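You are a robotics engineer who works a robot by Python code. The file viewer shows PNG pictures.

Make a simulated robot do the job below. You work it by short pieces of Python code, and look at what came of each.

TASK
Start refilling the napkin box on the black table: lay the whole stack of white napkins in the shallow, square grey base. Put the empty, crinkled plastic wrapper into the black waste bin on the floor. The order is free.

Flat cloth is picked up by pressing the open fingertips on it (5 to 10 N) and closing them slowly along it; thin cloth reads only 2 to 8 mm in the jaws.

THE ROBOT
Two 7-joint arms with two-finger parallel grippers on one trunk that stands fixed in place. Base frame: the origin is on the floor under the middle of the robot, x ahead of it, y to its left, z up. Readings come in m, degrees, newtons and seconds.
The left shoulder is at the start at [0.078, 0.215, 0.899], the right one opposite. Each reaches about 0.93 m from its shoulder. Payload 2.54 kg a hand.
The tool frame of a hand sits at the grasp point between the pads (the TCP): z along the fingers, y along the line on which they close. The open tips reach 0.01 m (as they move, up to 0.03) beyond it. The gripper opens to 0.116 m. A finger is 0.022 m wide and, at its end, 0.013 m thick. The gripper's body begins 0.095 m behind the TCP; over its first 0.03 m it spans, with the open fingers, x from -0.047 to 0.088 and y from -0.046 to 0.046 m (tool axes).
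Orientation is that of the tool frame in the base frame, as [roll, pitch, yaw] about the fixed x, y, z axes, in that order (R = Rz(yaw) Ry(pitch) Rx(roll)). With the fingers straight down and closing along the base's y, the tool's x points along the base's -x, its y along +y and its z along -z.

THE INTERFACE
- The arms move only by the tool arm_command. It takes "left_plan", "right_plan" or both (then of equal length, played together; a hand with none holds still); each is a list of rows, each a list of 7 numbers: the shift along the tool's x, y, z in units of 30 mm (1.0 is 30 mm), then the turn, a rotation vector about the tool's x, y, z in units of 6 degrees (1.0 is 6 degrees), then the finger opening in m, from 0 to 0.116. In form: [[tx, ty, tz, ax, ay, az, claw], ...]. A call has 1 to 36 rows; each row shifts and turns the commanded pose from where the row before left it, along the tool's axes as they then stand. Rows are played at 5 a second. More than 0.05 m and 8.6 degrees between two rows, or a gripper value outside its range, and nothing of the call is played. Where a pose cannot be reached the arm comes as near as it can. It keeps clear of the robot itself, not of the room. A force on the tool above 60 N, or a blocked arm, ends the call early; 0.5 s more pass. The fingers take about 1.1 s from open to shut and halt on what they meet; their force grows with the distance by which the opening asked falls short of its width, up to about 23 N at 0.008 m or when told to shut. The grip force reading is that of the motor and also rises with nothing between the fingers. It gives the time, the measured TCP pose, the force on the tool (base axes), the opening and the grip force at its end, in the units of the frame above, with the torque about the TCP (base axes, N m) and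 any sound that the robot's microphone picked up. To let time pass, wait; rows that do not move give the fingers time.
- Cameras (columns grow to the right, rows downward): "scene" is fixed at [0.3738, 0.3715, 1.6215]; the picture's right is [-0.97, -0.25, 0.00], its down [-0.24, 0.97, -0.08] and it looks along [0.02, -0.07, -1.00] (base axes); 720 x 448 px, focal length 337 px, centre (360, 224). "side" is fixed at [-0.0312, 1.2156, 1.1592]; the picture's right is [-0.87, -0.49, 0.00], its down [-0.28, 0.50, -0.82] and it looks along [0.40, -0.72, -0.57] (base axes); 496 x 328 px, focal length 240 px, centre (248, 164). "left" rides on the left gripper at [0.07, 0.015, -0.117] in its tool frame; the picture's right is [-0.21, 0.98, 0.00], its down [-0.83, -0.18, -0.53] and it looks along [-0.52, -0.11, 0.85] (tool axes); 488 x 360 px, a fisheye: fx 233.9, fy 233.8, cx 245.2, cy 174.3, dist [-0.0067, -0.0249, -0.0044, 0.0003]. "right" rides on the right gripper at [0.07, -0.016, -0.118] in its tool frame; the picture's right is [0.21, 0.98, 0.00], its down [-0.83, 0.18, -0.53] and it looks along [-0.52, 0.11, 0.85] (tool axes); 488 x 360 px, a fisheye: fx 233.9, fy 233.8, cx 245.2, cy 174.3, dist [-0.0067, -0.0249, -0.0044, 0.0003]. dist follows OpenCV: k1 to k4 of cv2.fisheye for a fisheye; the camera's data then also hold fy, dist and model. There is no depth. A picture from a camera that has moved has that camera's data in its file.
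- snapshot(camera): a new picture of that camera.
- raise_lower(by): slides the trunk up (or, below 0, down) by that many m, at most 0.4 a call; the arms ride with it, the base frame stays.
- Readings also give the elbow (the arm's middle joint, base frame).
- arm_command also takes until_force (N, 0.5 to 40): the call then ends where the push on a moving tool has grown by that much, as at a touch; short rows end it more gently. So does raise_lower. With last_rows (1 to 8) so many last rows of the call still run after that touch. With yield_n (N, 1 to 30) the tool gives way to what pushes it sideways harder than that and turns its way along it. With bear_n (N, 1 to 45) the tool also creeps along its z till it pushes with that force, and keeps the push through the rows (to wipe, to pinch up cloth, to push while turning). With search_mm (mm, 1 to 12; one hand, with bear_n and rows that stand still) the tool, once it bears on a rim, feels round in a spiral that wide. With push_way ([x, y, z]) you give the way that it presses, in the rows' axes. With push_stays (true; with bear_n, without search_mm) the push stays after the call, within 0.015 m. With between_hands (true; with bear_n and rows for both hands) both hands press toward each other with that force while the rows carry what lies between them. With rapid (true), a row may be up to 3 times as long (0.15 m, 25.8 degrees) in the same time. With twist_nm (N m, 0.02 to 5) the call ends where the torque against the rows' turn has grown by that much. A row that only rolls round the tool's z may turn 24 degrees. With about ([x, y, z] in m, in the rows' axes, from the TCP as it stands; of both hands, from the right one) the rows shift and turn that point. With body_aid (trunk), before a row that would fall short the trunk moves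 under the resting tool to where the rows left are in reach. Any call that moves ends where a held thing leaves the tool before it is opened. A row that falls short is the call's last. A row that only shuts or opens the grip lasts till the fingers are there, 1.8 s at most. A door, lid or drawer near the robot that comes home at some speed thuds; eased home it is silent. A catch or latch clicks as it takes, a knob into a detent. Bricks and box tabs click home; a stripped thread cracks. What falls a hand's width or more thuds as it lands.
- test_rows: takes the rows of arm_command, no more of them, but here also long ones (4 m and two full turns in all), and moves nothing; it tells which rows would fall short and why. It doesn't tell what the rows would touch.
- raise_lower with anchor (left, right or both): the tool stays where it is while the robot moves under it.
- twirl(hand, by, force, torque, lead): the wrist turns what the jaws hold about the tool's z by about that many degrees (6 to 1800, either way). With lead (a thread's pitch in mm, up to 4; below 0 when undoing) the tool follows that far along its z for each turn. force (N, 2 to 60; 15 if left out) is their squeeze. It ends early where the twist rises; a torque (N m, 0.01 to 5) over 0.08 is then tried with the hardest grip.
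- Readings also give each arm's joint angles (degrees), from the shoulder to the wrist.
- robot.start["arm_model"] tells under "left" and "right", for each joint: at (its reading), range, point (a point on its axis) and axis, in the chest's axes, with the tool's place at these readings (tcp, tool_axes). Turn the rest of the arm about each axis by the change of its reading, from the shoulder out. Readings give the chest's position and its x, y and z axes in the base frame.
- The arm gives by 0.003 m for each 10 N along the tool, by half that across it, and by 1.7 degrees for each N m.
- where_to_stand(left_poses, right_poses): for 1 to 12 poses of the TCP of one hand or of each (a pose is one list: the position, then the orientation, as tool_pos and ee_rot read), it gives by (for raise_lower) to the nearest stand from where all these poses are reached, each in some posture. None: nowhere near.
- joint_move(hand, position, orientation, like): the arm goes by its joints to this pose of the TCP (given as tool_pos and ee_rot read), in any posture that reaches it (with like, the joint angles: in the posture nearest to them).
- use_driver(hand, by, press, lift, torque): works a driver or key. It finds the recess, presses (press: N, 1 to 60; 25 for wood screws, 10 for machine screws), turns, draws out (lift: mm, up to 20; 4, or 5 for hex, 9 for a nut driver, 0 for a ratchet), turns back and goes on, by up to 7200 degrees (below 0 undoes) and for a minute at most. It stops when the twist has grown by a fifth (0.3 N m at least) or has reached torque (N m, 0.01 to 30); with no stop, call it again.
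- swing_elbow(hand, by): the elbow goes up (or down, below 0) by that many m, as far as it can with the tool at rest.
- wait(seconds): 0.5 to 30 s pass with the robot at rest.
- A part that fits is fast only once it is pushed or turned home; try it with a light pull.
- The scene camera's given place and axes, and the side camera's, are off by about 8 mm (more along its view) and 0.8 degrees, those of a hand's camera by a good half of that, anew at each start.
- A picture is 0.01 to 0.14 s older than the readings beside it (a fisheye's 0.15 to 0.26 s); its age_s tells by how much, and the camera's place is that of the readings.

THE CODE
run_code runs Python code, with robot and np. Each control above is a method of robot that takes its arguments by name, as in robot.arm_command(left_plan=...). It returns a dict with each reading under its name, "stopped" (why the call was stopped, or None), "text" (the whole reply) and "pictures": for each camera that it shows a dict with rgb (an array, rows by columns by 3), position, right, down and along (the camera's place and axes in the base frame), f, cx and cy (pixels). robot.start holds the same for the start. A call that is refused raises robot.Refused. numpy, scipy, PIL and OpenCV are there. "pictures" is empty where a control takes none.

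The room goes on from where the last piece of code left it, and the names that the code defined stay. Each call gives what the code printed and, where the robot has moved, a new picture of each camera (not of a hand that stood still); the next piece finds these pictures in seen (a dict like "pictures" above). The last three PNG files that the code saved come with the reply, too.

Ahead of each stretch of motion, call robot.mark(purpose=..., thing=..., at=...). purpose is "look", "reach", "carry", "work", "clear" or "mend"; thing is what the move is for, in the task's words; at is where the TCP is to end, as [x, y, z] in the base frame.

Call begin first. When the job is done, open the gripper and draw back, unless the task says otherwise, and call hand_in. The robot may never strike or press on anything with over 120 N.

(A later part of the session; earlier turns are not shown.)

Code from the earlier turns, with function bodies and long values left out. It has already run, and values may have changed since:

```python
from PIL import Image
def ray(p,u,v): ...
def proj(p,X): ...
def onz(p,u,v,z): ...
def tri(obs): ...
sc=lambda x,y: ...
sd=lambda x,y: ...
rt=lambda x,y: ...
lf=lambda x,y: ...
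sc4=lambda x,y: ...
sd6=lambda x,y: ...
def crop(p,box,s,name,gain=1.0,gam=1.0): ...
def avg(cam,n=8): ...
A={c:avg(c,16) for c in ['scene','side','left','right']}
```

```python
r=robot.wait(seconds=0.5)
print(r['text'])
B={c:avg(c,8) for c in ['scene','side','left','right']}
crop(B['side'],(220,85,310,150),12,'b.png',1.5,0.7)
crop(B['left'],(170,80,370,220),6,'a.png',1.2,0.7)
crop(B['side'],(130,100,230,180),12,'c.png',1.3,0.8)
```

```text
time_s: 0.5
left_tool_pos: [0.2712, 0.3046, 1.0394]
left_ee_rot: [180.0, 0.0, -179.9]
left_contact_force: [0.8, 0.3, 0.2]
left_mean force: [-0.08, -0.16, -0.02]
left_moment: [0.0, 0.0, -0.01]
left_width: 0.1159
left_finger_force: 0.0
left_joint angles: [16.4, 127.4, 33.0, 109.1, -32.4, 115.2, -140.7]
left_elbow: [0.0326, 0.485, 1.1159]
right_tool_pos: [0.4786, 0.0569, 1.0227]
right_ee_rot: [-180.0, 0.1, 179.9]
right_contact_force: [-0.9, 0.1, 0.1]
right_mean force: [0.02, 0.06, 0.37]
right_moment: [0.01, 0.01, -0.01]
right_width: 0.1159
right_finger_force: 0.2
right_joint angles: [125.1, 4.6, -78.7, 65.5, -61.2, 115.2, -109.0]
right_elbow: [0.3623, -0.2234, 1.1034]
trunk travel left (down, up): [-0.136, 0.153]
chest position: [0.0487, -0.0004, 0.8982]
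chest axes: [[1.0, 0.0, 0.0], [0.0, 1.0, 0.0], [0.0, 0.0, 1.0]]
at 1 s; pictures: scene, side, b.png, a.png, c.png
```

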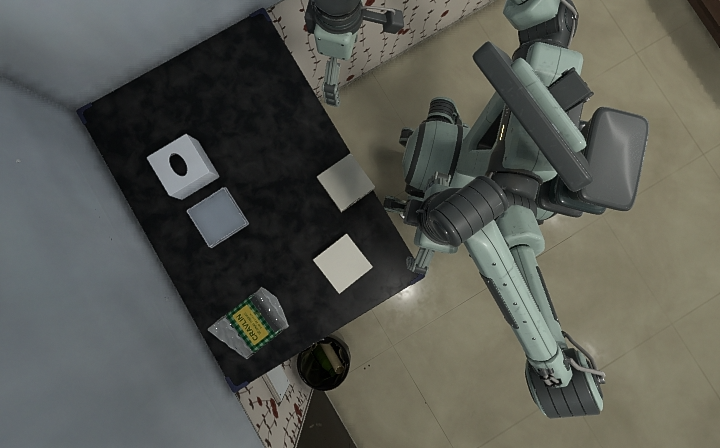

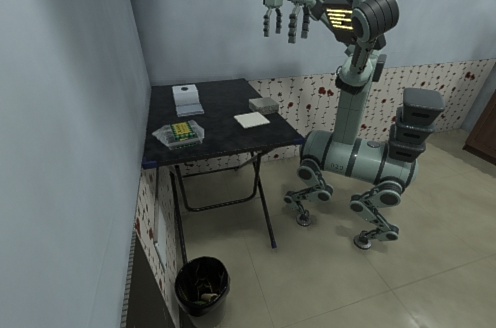

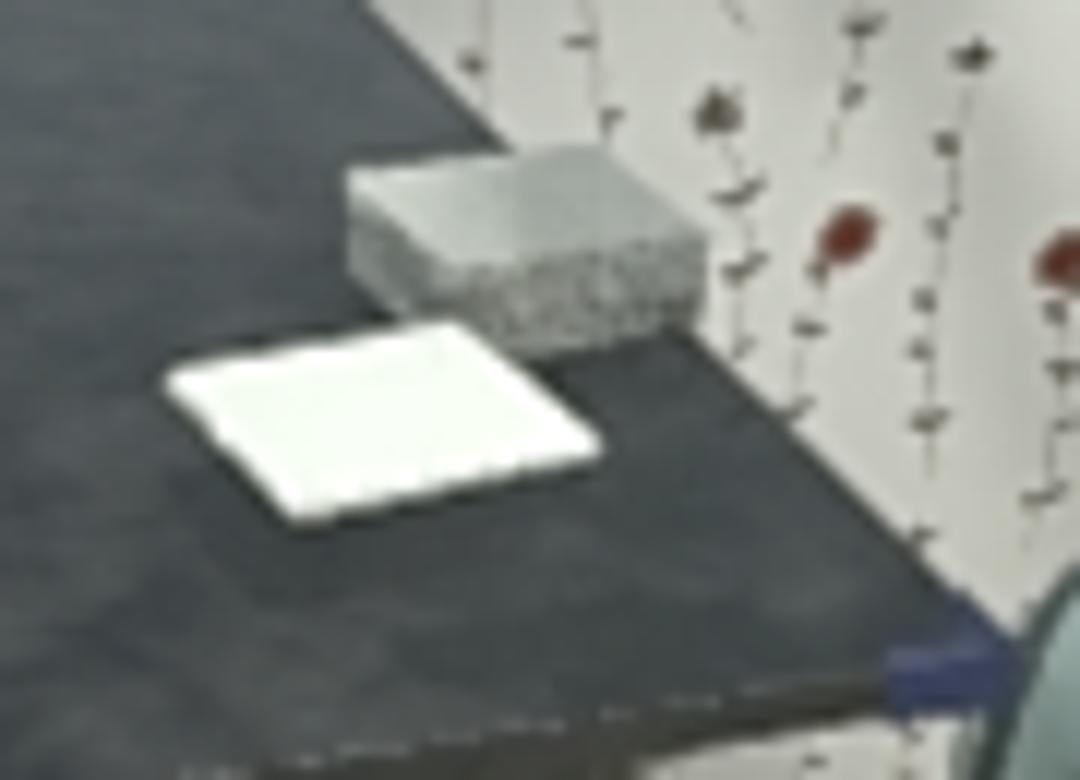

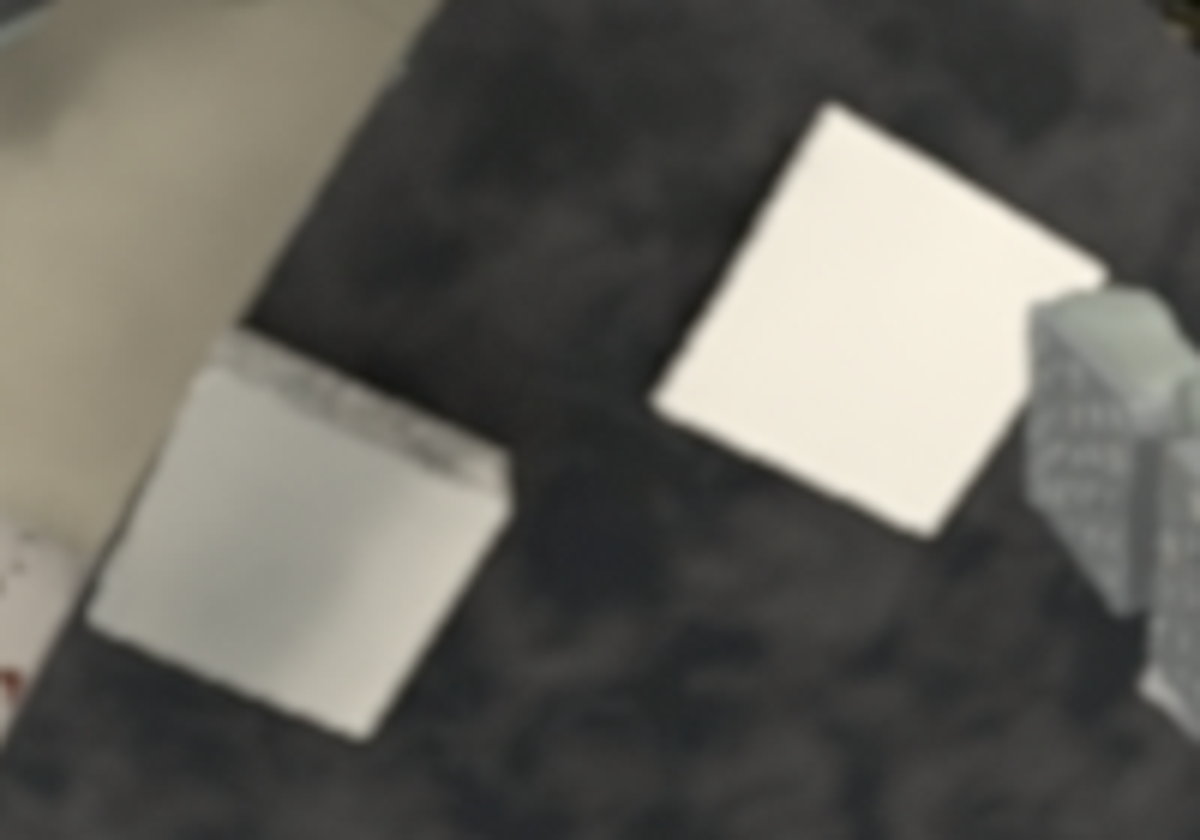

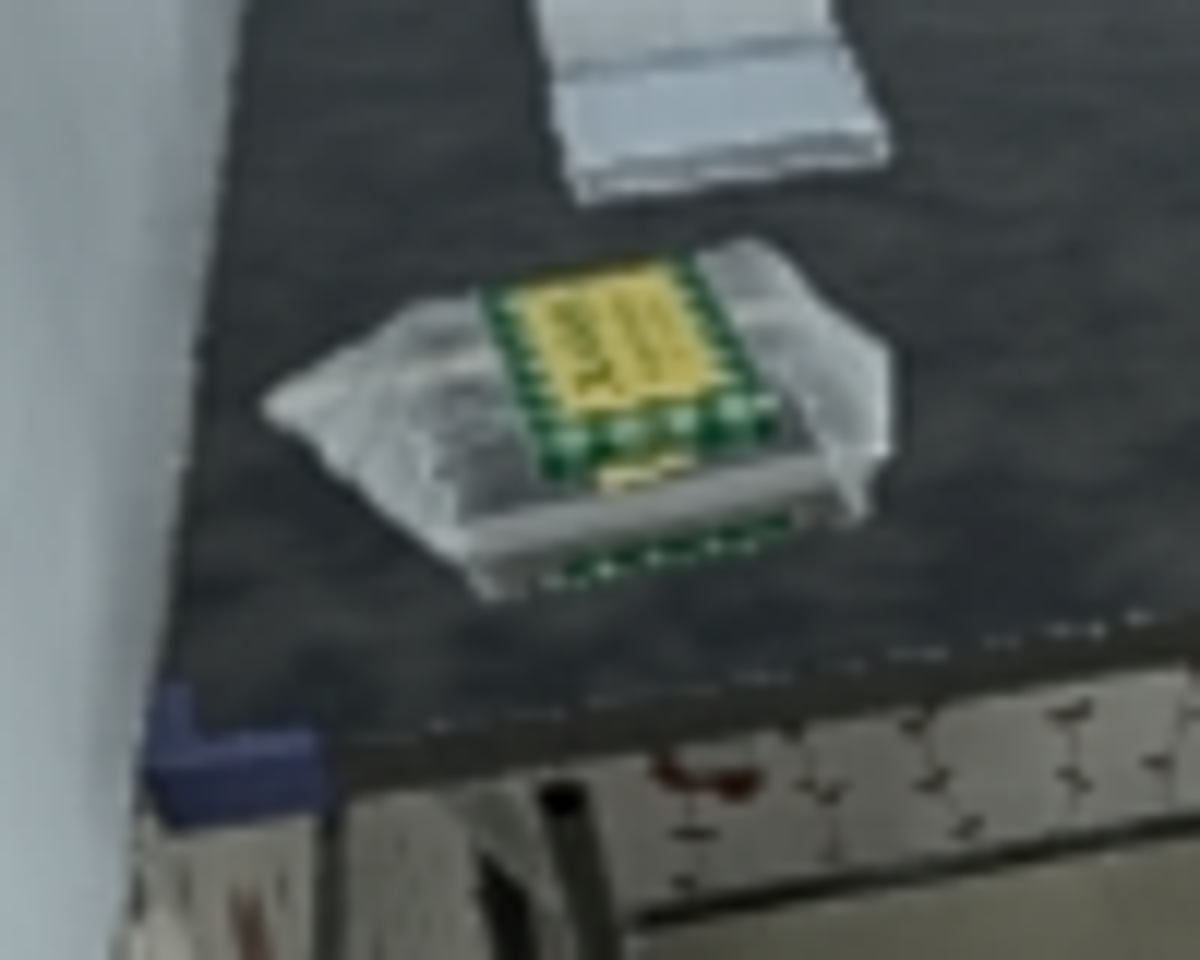

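```python
from scipy.spatial.transform import Rotation as Rot, Slerp
last=r
def pose(r,h): return np.array(r[h+'_tool_pos']),Rot.from_euler('xyz',r[h+'_ee_rot'],degrees=True).as_matrix()
def frame(psi,t):
    p=np.radians(psi);t=np.radians(t)
    y=np.array([np.cos(p),np.sin(p),0]); z=np.array([np.sin(t)*np.sin(p),-np.sin(t)*np.cos(p),-np.cos(t)])
    return np.column_stack([np.cross(y,z),y,z])
def eul(R): return Rot.from_matrix(R).as_euler('xyz',degrees=True)
def torows(p0,R0,poses,ws):
    rows=[]
    for (p,R),w in zip(poses,ws):
        d=R0.T@(p-p0)/0.03; a=np.degrees(Rot.from_matrix(R0.T@R).as_rotvec())/6
        rows.append([*map(float,d),*map(float,a),float(w)]); p0,R0=p,R
    return rows
def ease(n):
    s=np.arange(1,n+1)/n; return 0.35*s+0.65*(3*s**2-2*s**3)
def line(p0,R0,p1,R1,n,via=None,e=True):
    s=ease(n) if e else np.arange(1,n+1)/n
    sl=Slerp([0,1],Rot.from_matrix([R0,R1])); out=[]
    C=[np.array(p0)]+[np.array(v) for v in (via or [])]+[np.array(p1)]
    for u in s:
        u=min(u,1.0);Q=C
        while len(Q)>1: Q=[a*(1-u)+b*u for a,b in zip(Q[:-1],Q[1:])]
        out.append((Q[0],sl(u).as_matrix()))
    return out
pL,RL=pose(last,'left');pR,RR=pose(last,'right')
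for t in [10,15,20]:
    Rg=frame(49,t);Rb=frame(46.6,t)
    ps=[(np.array([0.444,0.210,0.82]),Rg),(np.array([0.444,0.210,0.722]),Rg),(np.array([0.444,0.210,0.80]),Rg),(np.array([0.763,0.381,0.78]),Rb),(np.array([0.763,0.381,0.73]),Rb)]
    rows=torows(pL,RL,ps,[0.116]*5)
    rr=torows(pR,RR,[(np.array([0.42,-0.17,1.02]),RR)]*5,[0.116]*5)
    print(t,robot.test_rows(left_plan=rows,right_plan=rr)['text'])
    print(t,robot.test_rows(left_plan=rows)['text'])
    print(robot.where_to_stand(left_poses=[[*map(float,p),*map(float,eul(R))] for p,R in ps])['text'])
crop(B['side'],(250,0,340,60),12,'b.png',1.3,0.8)
crop(B['scene'],(290,0,420,120),8,'a.png',1.3,0.8)
crop(B['left'],(0,100,488,360),3,'c.png',1.3,0.8)
```

```text
10 left hand would fall short: row 4, 5 (row 4: joint 1, 7 at its end (1 is at the shoulder); short by 0.283 m and 2.0 degrees; another posture of the arm reaches the last pose; with body_aid the robot looks for a place from which the rows are in reach)
10 left hand would fall short: row 4, 5 (row 4: joint 1, 7 at its end (1 is at the shoulder); short by 0.283 m and 2.0 degrees; another posture of the arm reaches the last pose; with body_aid the robot looks for a place from which the rows are in reach)
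by: None
15 left hand would fall short: row 4, 5 (row 4: joint 1, 7 at its end (1 is at the shoulder); short by 0.285 m and 3.0 degrees; another posture of the arm reaches the last pose; with body_aid the robot looks for a place from which the rows are in reach)
15 left hand would fall short: row 4, 5 (row 4: joint 1, 7 at its end (1 is at the shoulder); short by 0.285 m and 3.0 degrees; another posture of the arm reaches the last pose; with body_aid the robot looks for a place from which the rows are in reach)
by: None
20 left hand would fall short: row 4, 5 (row 4: joint 1, 7 at its end (1 is at the shoulder); short by 0.29 m and 2.0 degrees; another posture of the arm reaches the last pose; with body_aid the robot looks for a place from which the rows are in reach)
20 left hand would fall short: row 4, 5 (row 4: joint 1, 7 at its end (1 is at the shoulder); short by 0.29 m and 2.0 degrees; another posture of the arm reaches the last pose; with body_aid the robot looks for a place from which the rows are in reach)
by: None
at 1 s; pictures: scene, side, b.png, a.png, c.png
```

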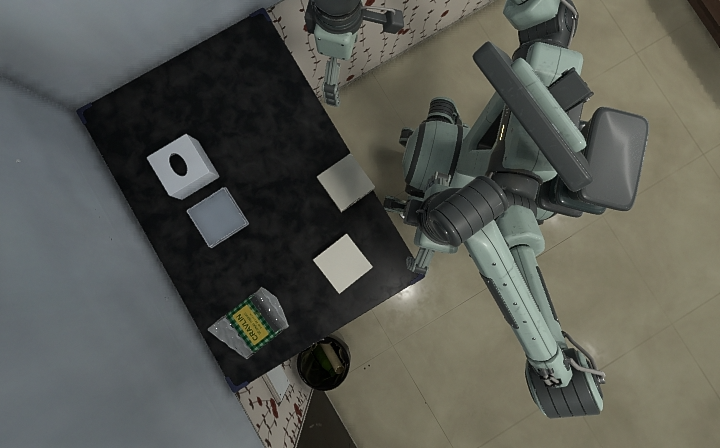

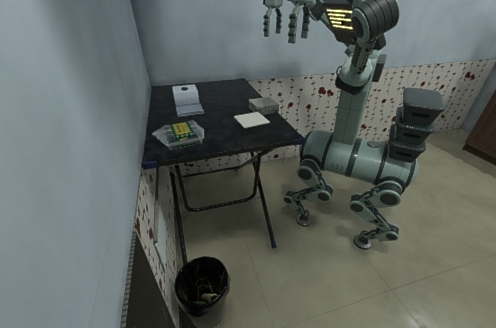

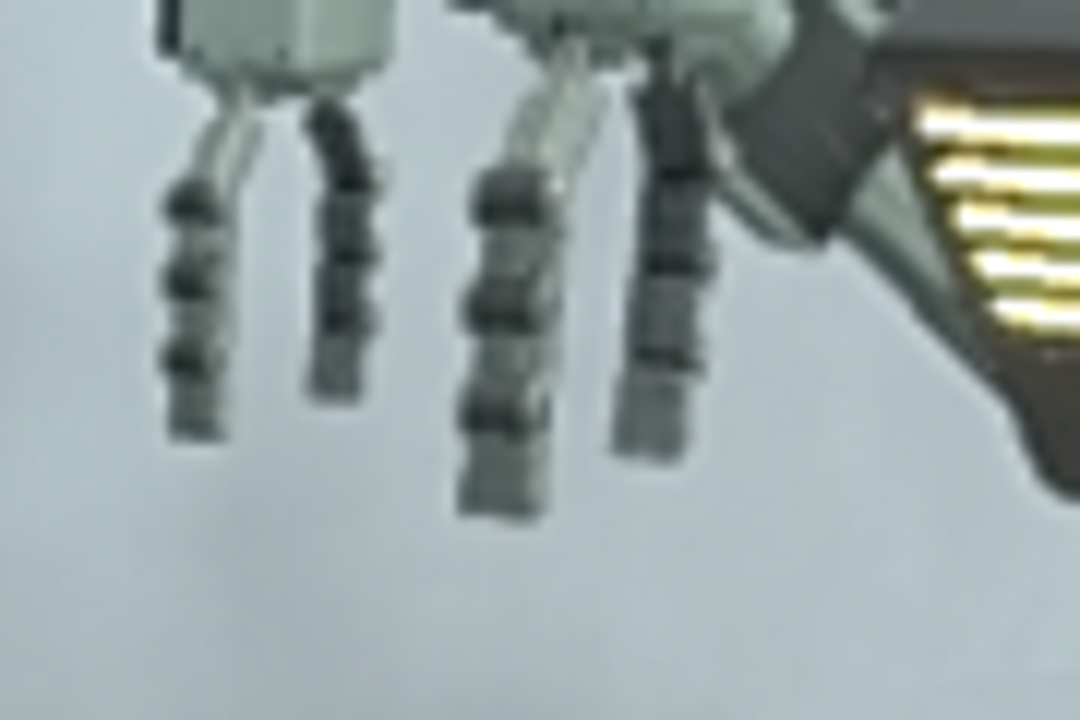

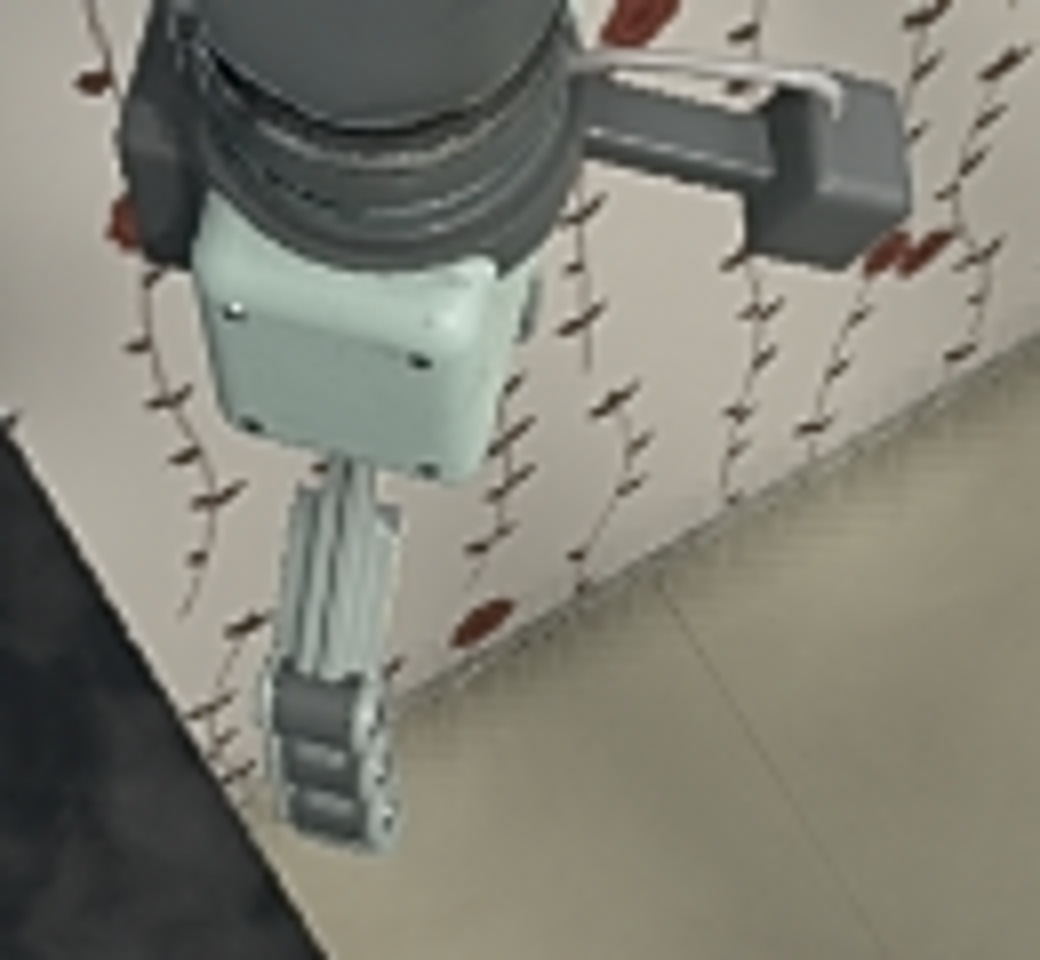

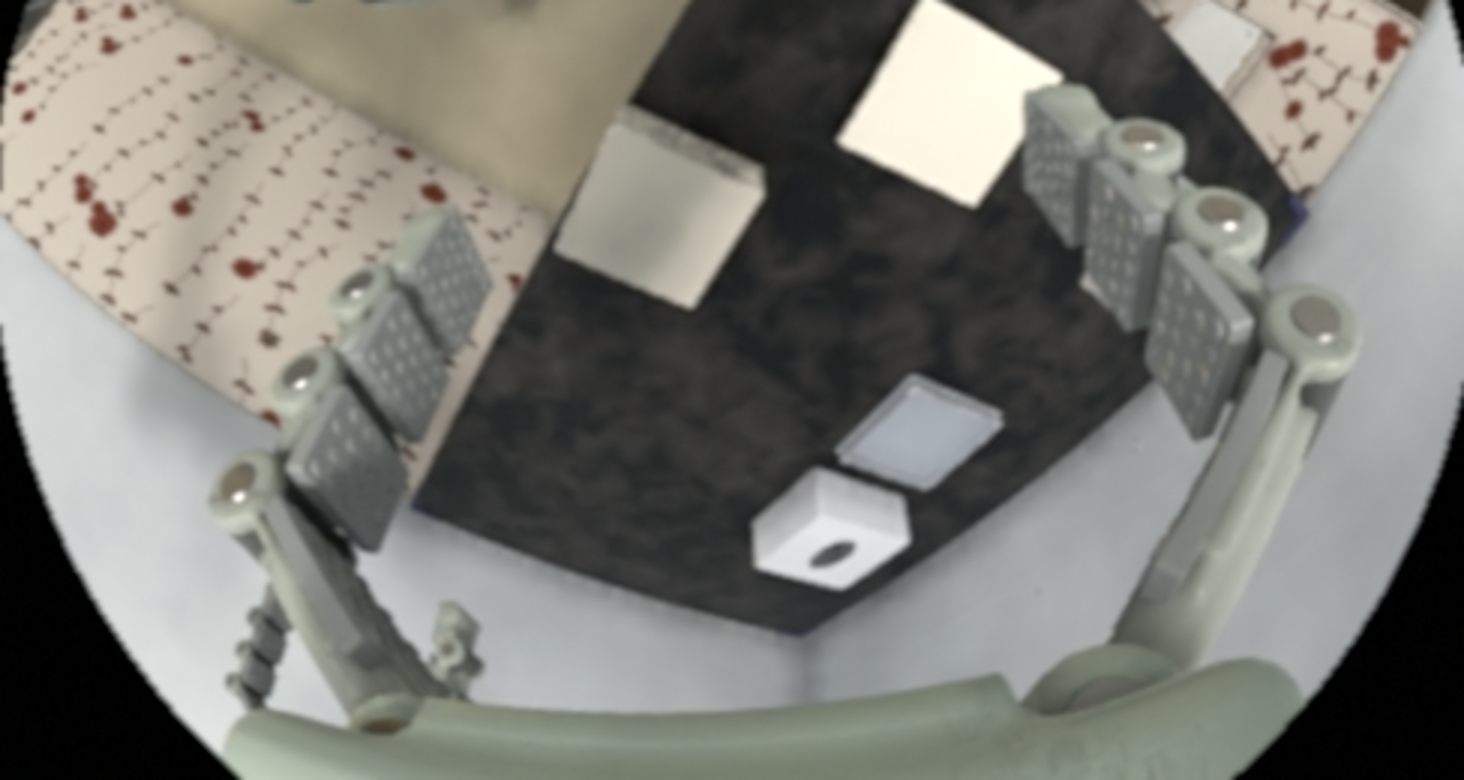

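```python
AM=robot.start['arm_model']
def fk(h,q,chest=(0.0487,-0.0004,0.8982)):
    m=AM[h];R=np.eye(3);t=np.zeros(3);pts=[]
    for i in range(7):
        a=np.array(m['axis'][i]);a=a/np.linalg.norm(a);c=np.array(m['point'][i])
        pts.append(R@c+t+chest)
        Ri=Rot.from_rotvec(a*np.radians(q[i]-m['at'][i])).as_matrix()
        t=t+R@(c-Ri@c);R=R@Ri
    return R@np.array(m['tcp'])+t+chest,R@np.array(m['tool_axes']).T,np.array(pts)
print(fk('left',last['left_joint angles']))
q=list(last['left_joint angles'])
for e in [2,10,20,30,40]:
    q[3]=e;pts=fk('left',q)[2];print(e,np.linalg.norm(pts[5]-pts[1]))
for psi,ts in [(229,[-10,-15,-20,-25]),(139,[10,15,20])]:
  for t in ts:
    Rg=frame(psi,t);Rb=frame(psi-2.4,t)
    ps=[(np.array([0.444,0.210,0.82]),Rg),(np.array([0.444,0.210,0.722]),Rg),(np.array([0.444,0.210,0.80]),Rg),(np.array([0.763,0.381,0.76]),Rb),(np.array([0.763,0.381,0.73]),Rb)]
    rows=torows(pL,RL,ps,[0.116]*5)
    print(psi,t,robot.test_rows(left_plan=rows)['text'])
    print(robot.where_to_stand(left_poses=[[*map(float,p),*map(float,eul(R))] for p,R in ps])['text'])
```

```text
(array([0.2717, 0.3042, 1.0401]), array([[-1.    , -0.0009, -0.0009],
       [-0.0009,  1.    ,  0.    ],
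       [ 0.0009,  0.    , -1.    ]]), array([[0.0787, 0.1502, 0.8982],
       [0.0787, 0.2146, 0.8982],
       [0.0607, 0.298 , 0.9594],
       [0.0324, 0.486 , 1.1152],
       [0.1098, 0.4366, 1.1767],
       [0.2719, 0.3042, 1.2751],
       [0.2719, 0.3042, 1.2201]]))
2 0.6905818107192989
10 0.6908534107092903
20 0.6864621925065056
30 0.6768476999385239
40 0.662083153655659
229 -10 left hand would fall short: row 4, 5 (row 4: joint 1, 2 at its end (1 is at the shoulder); short by 0.036 m and 0.0 degrees; another posture of the arm reaches the last pose; with body_aid the robot looks for a place from which the rows are in reach)
by: None
229 -15 left hand would fall short: row 4, 5 (row 4: joint 1, 2 at its end (1 is at the shoulder); short by 0.021 m and 0.0 degrees; another posture of the arm reaches the last pose; with body_aid the robot looks for a place from which the rows are in reach)
by: None
229 -20 left hand would fall short: row 4, 5 (row 4: joint 1, 2 at its end (1 is at the shoulder); short by 0.007 m and 0.0 degrees; another posture of the arm reaches the last pose; with body_aid the robot looks for a place from which the rows are in reach)
by: None
229 -25 every row is in reach
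by: None
139 10 left hand would fall short: row 4, 5 (row 4: joint 1, 2 at its end (1 is at the shoulder); short by 0.051 m and 0.0 degrees; another posture of the arm reaches the last pose; with body_aid the robot looks for a place from which the rows are in reach)
by: None
139 15 left hand would fall short: row 4, 5 (row 4: joint 1, 2 at its end (1 is at the shoulder); short by 0.035 m and 0.0 degrees; another posture of the arm reaches the last pose; with body_aid the robot looks for a place from which the rows are in reach)
by: 0.1
139 20 left hand would fall short: row 4, 5 (row 4: joint 1, 2 at its end (1 is at the shoulder); short by 0.021 m and 0.0 degrees; another posture of the arm reaches the last pose; with body_aid the robot looks for a place from which the rows are in reach)
by: 0.0
at 1 s; pictures: scene, side
```

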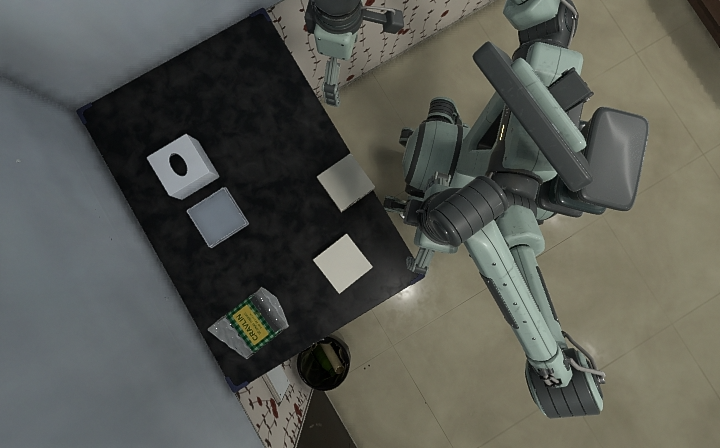

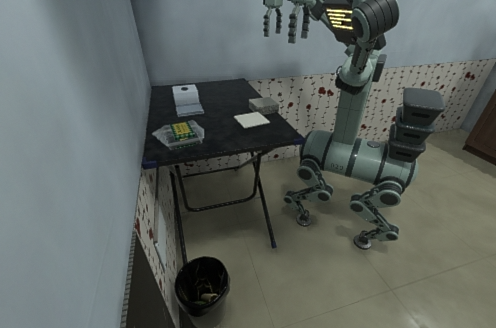

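```python
from scipy.optimize import least_squares
def ik(h,p,R,q0,ez=None,chest=(0.0487,-0.0004,0.8982)):
    lo,hi=np.array(AM[h]['range']).T
    def f(q):
        P_,R_,pts=fk(h,q,chest)
        e=[*((P_-p)*1000),*(np.degrees(Rot.from_matrix(R_@R.T).as_rotvec())*3)]
        e+=[(pts[3][2]-ez)*10] if ez is not None else list((q-q0)*0.001)
        return e
    s=least_squares(f,np.clip(q0,lo+1e-3,hi-1e-3),bounds=(lo,hi)); return s.x,np.linalg.norm(s.fun[:6]),fk(h,s.x,chest)[2]
np.set_printoptions(precision=3,suppress=True,linewidth=160)
for psi,t in [(49,15),(49,20),(229,-15),(229,-20)]:
  for q0 in ([95,70,90,120,90,90,0],[95,70,90,120,-90,90,0],[95,70,90,120,90,-90,0],[95,70,90,120,-90,-90,0])[1:3]:
    q=np.array(q0,float);print(psi,t)
    for p,R in [([0.444,0.210,0.82],frame(psi,t)),([0.444,0.210,0.722],frame(psi,t)),([0.763,0.381,0.76],frame(psi-2.4,t)),([0.763,0.381,0.73],frame(psi-2.4,t))]:
        q,e,pts=ik('left',np.array(p),R,q,0.96); print('  ',q.round(0),round(e,1),pts[3],pts[5],np.linalg.norm(pts[5]-pts[1]).round(3))
print('cover top',tri([sc4(228,94),sd6(392,146),lf(365,1115)]),tri([sc4(318,248),sd6(407,183),lf(455,1045)]),tri([sc4(160,340),sd6(262,197),lf(575,1082)]))
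print('cover bottom',onz(*sc4(358,268),0.705),onz(*sc4(208,360),0.705))
print('bin',tri([(A['scene'],324,363.5),(A['side'],202,281.5),lf(858,245)]))
crop(B['side'],(160,240,250,328),10,'b.png',2,0.7)
crop(B['scene'],(280,320,370,410),10,'a.png',2,0.7)
crop(B['scene'],(195,275,300,370),10,'c.png',1.3,0.8)
```

```text
49 15
   [162. -23. 147. 123.  56.  67.  80.] 31.5 [0.196 0.088 1.203] [0.405 0.302 1.041] 0.367
   [148. -23. 147. 128.  73.  60.  64.] 32.7 [0.266 0.088 1.166] [0.402 0.304 0.941] 0.338
   [101.   4. 102.  28.  88.  90. 105.] 0.0 [0.421 0.26  0.96 ] [0.719 0.423 0.987] 0.679
   [102.   4. 113.  31.  78.  84. 104.] 0.0 [0.421 0.257 0.96 ] [0.719 0.423 0.957] 0.676
49 15
   [113.  67. -88. 125. 106. -89.  19.] 0.0 [0.222 0.528 0.96 ] [0.398 0.25  1.047] 0.354
   [ 118.   69. -111.  130.   96.  -73.   20.] 0.0 [0.21  0.534 0.96 ] [0.398 0.25  0.949] 0.325
   [ 103.   31. -110.   28.  118.  -83.  -48.] 0.0 [0.382 0.379 0.96 ] [0.719 0.423 0.987] 0.679
   [ 103.   31. -121.   31.  128.  -78.  -49.] 0.0 [0.381 0.381 0.96 ] [0.719 0.423 0.957] 0.676
49 20
   [163. -23. 147. 126.  60.  65.  76.] 24.8 [0.188 0.088 1.206] [0.388 0.303 1.035] 0.349
   [149. -23. 147. 131.  79.  59.  58.] 25.3 [0.263 0.088 1.168] [0.385 0.304 0.935] 0.322
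   [101.   2. 100.  36.  95.  89. 100.] 0.0 [0.422 0.247 0.96 ] [0.705 0.436 0.981] 0.669
   [101.   2. 110.  38.  87.  84.  98.] 0.0 [0.422 0.246 0.96 ] [0.705 0.436 0.951] 0.666
49 20
   [117.  70. -93. 128. 106. -84.  18.] 0.0 [0.2   0.538 0.96 ] [0.383 0.263 1.041] 0.34
   [ 124.   72. -118.  133.   94.  -67.   19.] 0.0 [0.189 0.542 0.96 ] [0.383 0.263 0.943] 0.312
   [ 103.   36. -109.   36.  119.  -79.  -46.] 0.0 [0.366 0.406 0.96 ] [0.705 0.436 0.981] 0.669
   [ 104.   36. -118.   38.  127.  -73.  -48.] 0.0 [0.365 0.407 0.96 ] [0.705 0.436 0.951] 0.666
229 -15
   [-66. 113.  91. 125. -74.  89.  19.] 0.0 [0.221 0.528 0.962] [0.398 0.25  1.047] 0.354
   [-62. 111.  69. 130. -84.  73.  20.] 0.0 [0.21  0.534 0.96 ] [0.398 0.25  0.949] 0.325
   [-66. 147.  42.  42. -40.  71. -47.] 12.3 [0.36  0.394 1.007] [0.698 0.421 0.985] 0.659
   [-66. 147.  37.  45. -36.  65. -48.] 14.2 [0.359 0.395 1.005] [0.695 0.42  0.955] 0.652
229 -15
   [ 113.   67.  -88.  125.  106.  -89. -161.] 0.0 [0.222 0.528 0.96 ] [0.398 0.25  1.047] 0.354
   [ 118.   69. -111.  130.   96.  -73. -160.] 0.0 [0.21  0.534 0.96 ] [0.398 0.25  0.949] 0.325
   [ 116.   47. -122.   77.   90.  -58. -172.] 94.0 [0.312 0.457 0.998] [0.627 0.336 0.955] 0.564
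   [ 115.   46. -126.   78.   90.  -54. -172.] 91.2 [0.316 0.454 0.995] [0.628 0.337 0.925] 0.563
229 -20
   [-63. 109.  87. 128. -74.  83.  18.] 0.0 [0.199 0.538 0.96 ] [0.383 0.263 1.041] 0.34
   [-56. 108.  62. 133. -86.  67.  19.] 0.0 [0.189 0.542 0.96 ] [0.383 0.263 0.943] 0.312
   [-66. 147.  39.  41. -33.  69. -51.] 4.8 [0.359 0.395 1.006] [0.697 0.435 0.98 ] 0.661
   [-66. 147.  33.  44. -28.  64. -53.] 7.0 [0.359 0.396 1.005] [0.693 0.434 0.95 ] 0.655
229 -20
   [ 117.   71.  -93.  128.  106.  -84. -162.] 0.0 [0.199 0.538 0.96 ] [0.383 0.263 1.041] 0.34
   [ 124.   72. -118.  133.   94.  -67. -161.] 0.0 [0.189 0.542 0.96 ] [0.383 0.263 0.943] 0.312
   [ 117.   49. -124.   79.   90.  -53. -172.] 91.0 [0.302 0.466 0.997] [0.617 0.347 0.949] 0.557
   [ 116.   48. -128.   80.   90.  -48. -172.] 88.2 [0.306 0.463 0.995] [0.618 0.348 0.919] 0.556
cover top (array([0.88 , 0.189, 0.765]), [[1.6, 0.2], [-0.6, -0.0], [-0.4, 0.4]]) (array([0.794, 0.273, 0.766]), [[1.9, 0.5], [-0.6, 0.3], [-0.6, 1.3]]) (array([0.877, 0.358, 0.766]), [[1.0, 1.5], [-0.4, 0.1], [-1.3, 0.9]])
cover bottom [0.799 0.272 0.705] [0.881 0.359 0.705]
bin (array([0.39, 0.85, 0.22]), [[3.0, 0.4], [-1.2, 0.3], [-0.2, 2.0]])
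at 1 s; pictures: b.png, a.png, c.png
```

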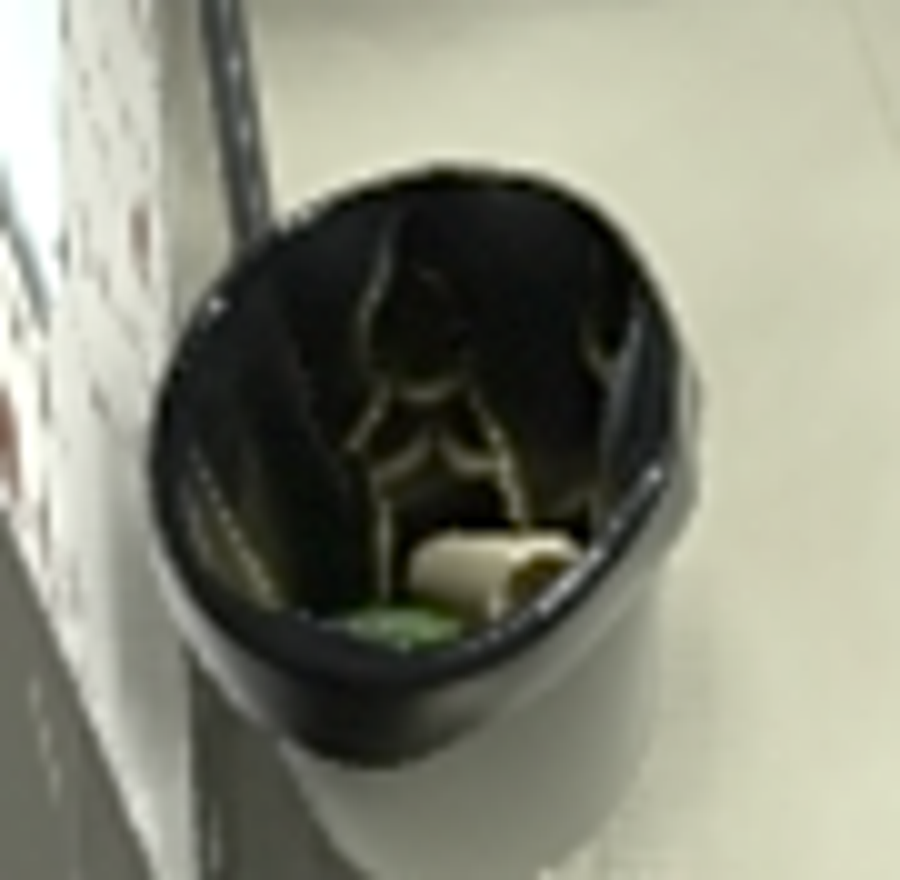

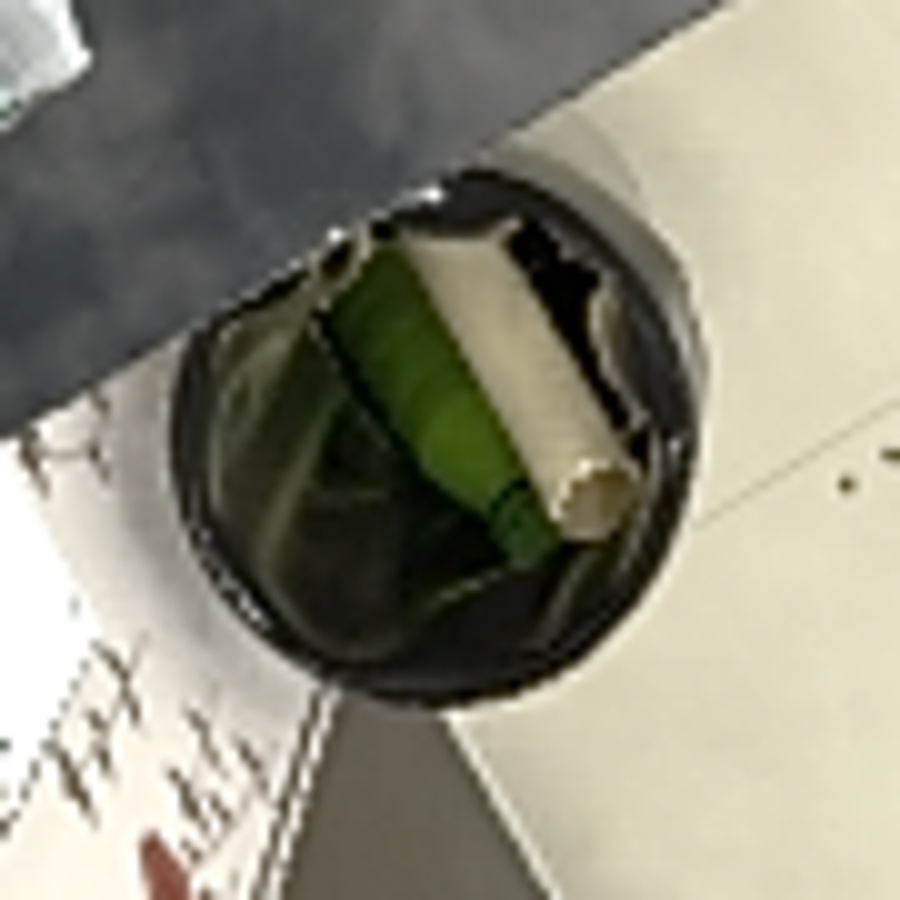

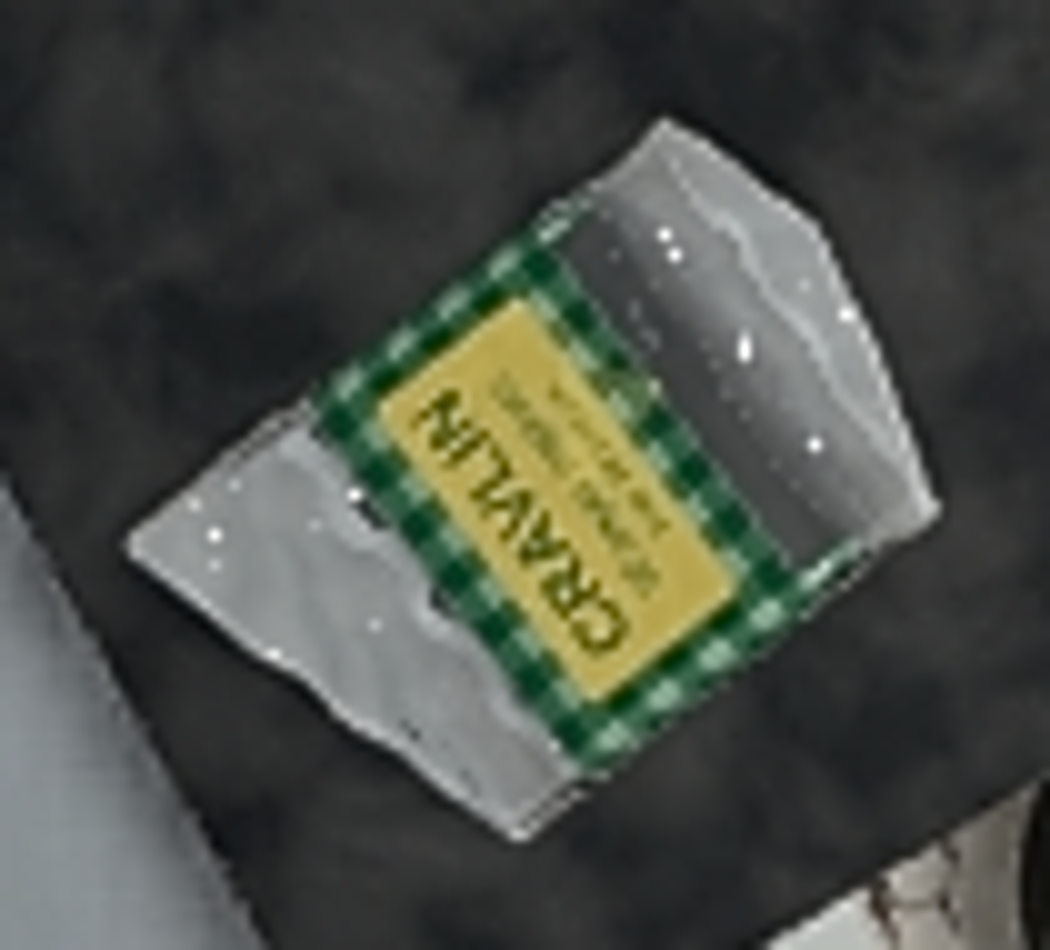

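```python
Rg=frame(139,12); ctr=np.array([0.444,0.210])
ppre=np.array([0.441,0.206,0.80])
for ez in [0.96,1.0,1.05]:
    q=np.array([113,67,-88,125,-74,89,-71.])
    print(ez)
    for p,R in [(ppre,Rg),([0.444,0.210,0.722],Rg),([0.763,0.381,0.76],frame(136.6,12)),([0.763,0.381,0.73],frame(136.6,12))]:
        q,e,pts=ik('left',np.array(p),R,q,ez if p[0]<0.6 else 0.98); print('  ',q.round(0),round(e,1),pts[3],pts[5],np.linalg.norm(pts[5]-pts[1]).round(3))
qpre,_,_=ik('left',ppre,Rg,np.array([113,67,-88,125,-74,89,-71.]),0.98)
q0=np.array(last['left_joint angles'])
for s in np.linspace(0,1,11):
    P_,R_,pts=fk('left',q0*(1-s)+qpre*s);print(P_,R_[:,2],pts[3],pts[5])
print(robot.test_rows(right_plan=torows(pR,RR,[(np.array([0.47,-0.07,1.0227]),RR)],[0.116]))['text'])
print('wall pts',onz(A['scene'],264,9,0.705),onz(A['scene'],79,112,0.705),onz(A['scene'],345,87,0),onz(A['scene'],490,3,0))
```

```text
0.96
   [105.  53. -83. 124. -82. 107. -60.] 0.0 [0.296 0.483 0.96 ] [0.409 0.169 1.03 ] 0.358
   [107.  55. -99. 128. -89.  94. -59.] 0.0 [0.287 0.49  0.96 ] [0.412 0.173 0.952] 0.34
   [ 107.   27. -119.   35.  -73.   83. -128.] 0.0 [0.389 0.355 0.98 ] [0.729 0.345 0.99 ] 0.67
   [ 107.   26. -129.   37.  -66.   77. -128.] 0.0 [0.39  0.354 0.98 ] [0.729 0.345 0.96 ] 0.667
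1.0
   [117.  53. -96. 124. -78. 100. -61.] 0.0 [0.28  0.483 1.   ] [0.409 0.169 1.03 ] 0.358
   [ 119.   53. -112.  128.  -86.   87.  -60.] 0.0 [0.28  0.483 1.   ] [0.412 0.173 0.952] 0.34
   [ 107.   27. -119.   35.  -73.   83. -128.] 0.0 [0.389 0.355 0.98 ] [0.729 0.345 0.99 ] 0.67
   [ 107.   26. -129.   37.  -66.   77. -128.] 0.0 [0.39  0.354 0.98 ] [0.729 0.345 0.96 ] 0.667
1.05
   [ 132.   51. -113.  124.  -74.   90.  -64.] 0.0 [0.259 0.474 1.05 ] [0.409 0.169 1.03 ] 0.358
   [ 131.   49. -127.  128.  -82.   78.  -61.] 0.0 [0.269 0.466 1.05 ] [0.412 0.173 0.952] 0.34
   [ 107.   27. -119.   35.  -73.   83. -128.] 0.0 [0.389 0.355 0.98 ] [0.729 0.345 0.99 ] 0.67
   [ 107.   26. -129.   37.  -66.   77. -128.] 0.0 [0.39  0.354 0.98 ] [0.729 0.345 0.96 ] 0.667
[0.272 0.304 1.04 ] [-0.001  0.    -1.   ] [0.032 0.486 1.115] [0.272 0.304 1.275]
[0.277 0.347 1.013] [ 0.038 -0.095 -0.995] [0.016 0.514 1.069] [0.269 0.369 1.247]
[0.288 0.374 0.977] [ 0.059 -0.182 -0.981] [0.015 0.537 1.022] [0.274 0.417 1.208]
[0.306 0.385 0.938] [ 0.063 -0.254 -0.965] [0.029 0.553 0.976] [0.291 0.444 1.165]
[0.329 0.378 0.901] [ 0.05  -0.302 -0.952] [0.056 0.562 0.938] [0.317 0.449 1.125]
[0.355 0.356 0.87 ] [ 0.028 -0.318 -0.948] [0.093 0.565 0.911] [0.348 0.431 1.093]
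[0.379 0.325 0.846] [ 0.006 -0.297 -0.955] [0.136 0.56  0.897] [0.378 0.394 1.07 ]
[0.4   0.288 0.828] [-0.004 -0.235 -0.972] [0.182 0.55  0.897] [0.401 0.343 1.056]
[0.417 0.252 0.815] [ 0.011 -0.134 -0.991] [0.225 0.533 0.913] [0.414 0.284 1.048]
[0.43  0.224 0.806] [ 0.058 -0.    -0.998] [0.262 0.511 0.941] [0.416 0.224 1.04 ]
[0.441 0.206 0.8  ] [ 0.136  0.157 -0.978] [0.288 0.484 0.98 ] [0.409 0.169 1.03 ]
every row is in reach
wall pts [ 0.81  -0.229  0.705] [1.231 0.191 0.705] [ 0.644 -0.394  0.   ] [ 0.04  -1.003 -0.   ]
at 1 s; pictures: scene, side
```

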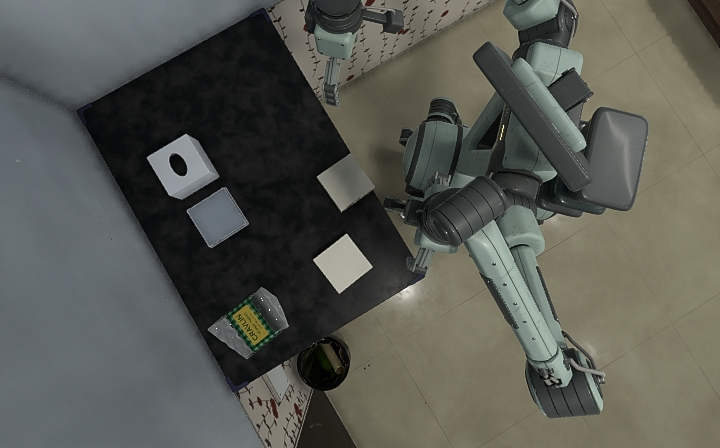

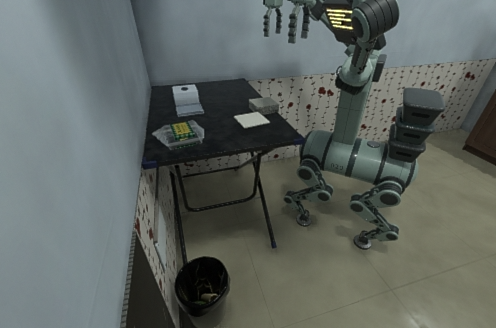

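```python
def show(r,h='left'):
    print(r['stopped'],'t',r['time_s'],*[f"\n {k}: {v}" for k,v in r.items() if k.startswith(h) or k in('chest position',) or 'sound' in k])
tR=np.array([0.455,-0.06,1.0227])
robot.mark(purpose='clear',thing='room over the stack of white napkins',at=tR.tolist())
r=robot.arm_command(right_plan=torows(pR,RR,line(pR,RR,tR,RR,5),[0.116]*5)); show(r,'right')
ppre=np.array([0.438,0.203,0.795])
qpre,_,_=ik('left',ppre,Rg,qpre,0.98)
robot.mark(purpose='reach',thing='stack of white napkins',at=ppre.tolist())
r=robot.joint_move(hand='left',position=ppre.tolist(),orientation=eul(Rg).tolist(),like=qpre.tolist()); show(r); last=r
C={c:avg(c,8) for c in ['left','right']}
crop(C['left'],(80,40,440,340),4,'a.png',1.2,0.8)
```

```text
None t 2.0 
 right_tool_pos: [0.4534, -0.057, 1.0212] 
 right_ee_rot: [179.9, 0.2, 179.9] 
 right_contact_force: [0.2, -0.8, 0.6] 
 right_moment: [-0.02, 0.0, 0.01] 
 right_width: 0.1159 
 right_finger_force: 0.0 
 right_joint angles: [138.1, 24.0, -96.6, 83.8, -47.0, 107.2, -116.1] 
 right_elbow: [0.2969, -0.3409, 1.1428] 
 right joints allow a turn about the tool's z of: [320.0, -60.0] 
 chest position: [0.0487, -0.0004, 0.8983]
None t 6.0 
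 left_tool_pos: [0.4375, 0.2032, 0.7956] 
 left_ee_rot: [179.8, 11.8, -131.3] 
 left_contact_force: [0.9, 0.2, 0.1] 
 left_moment: [-0.03, 0.03, 0.0] 
 left_width: 0.1159 
 left_finger_force: 0.1 
 left_joint angles: [111.8, 53.1, -91.0, 124.8, -80.1, 102.2, -60.1] 
 left_elbow: [0.2883, 0.483, 0.9833] 
 chest position: [0.0488, -0.0004, 0.8987]
at 6 s; pictures: scene, right, left, side, a.png
```

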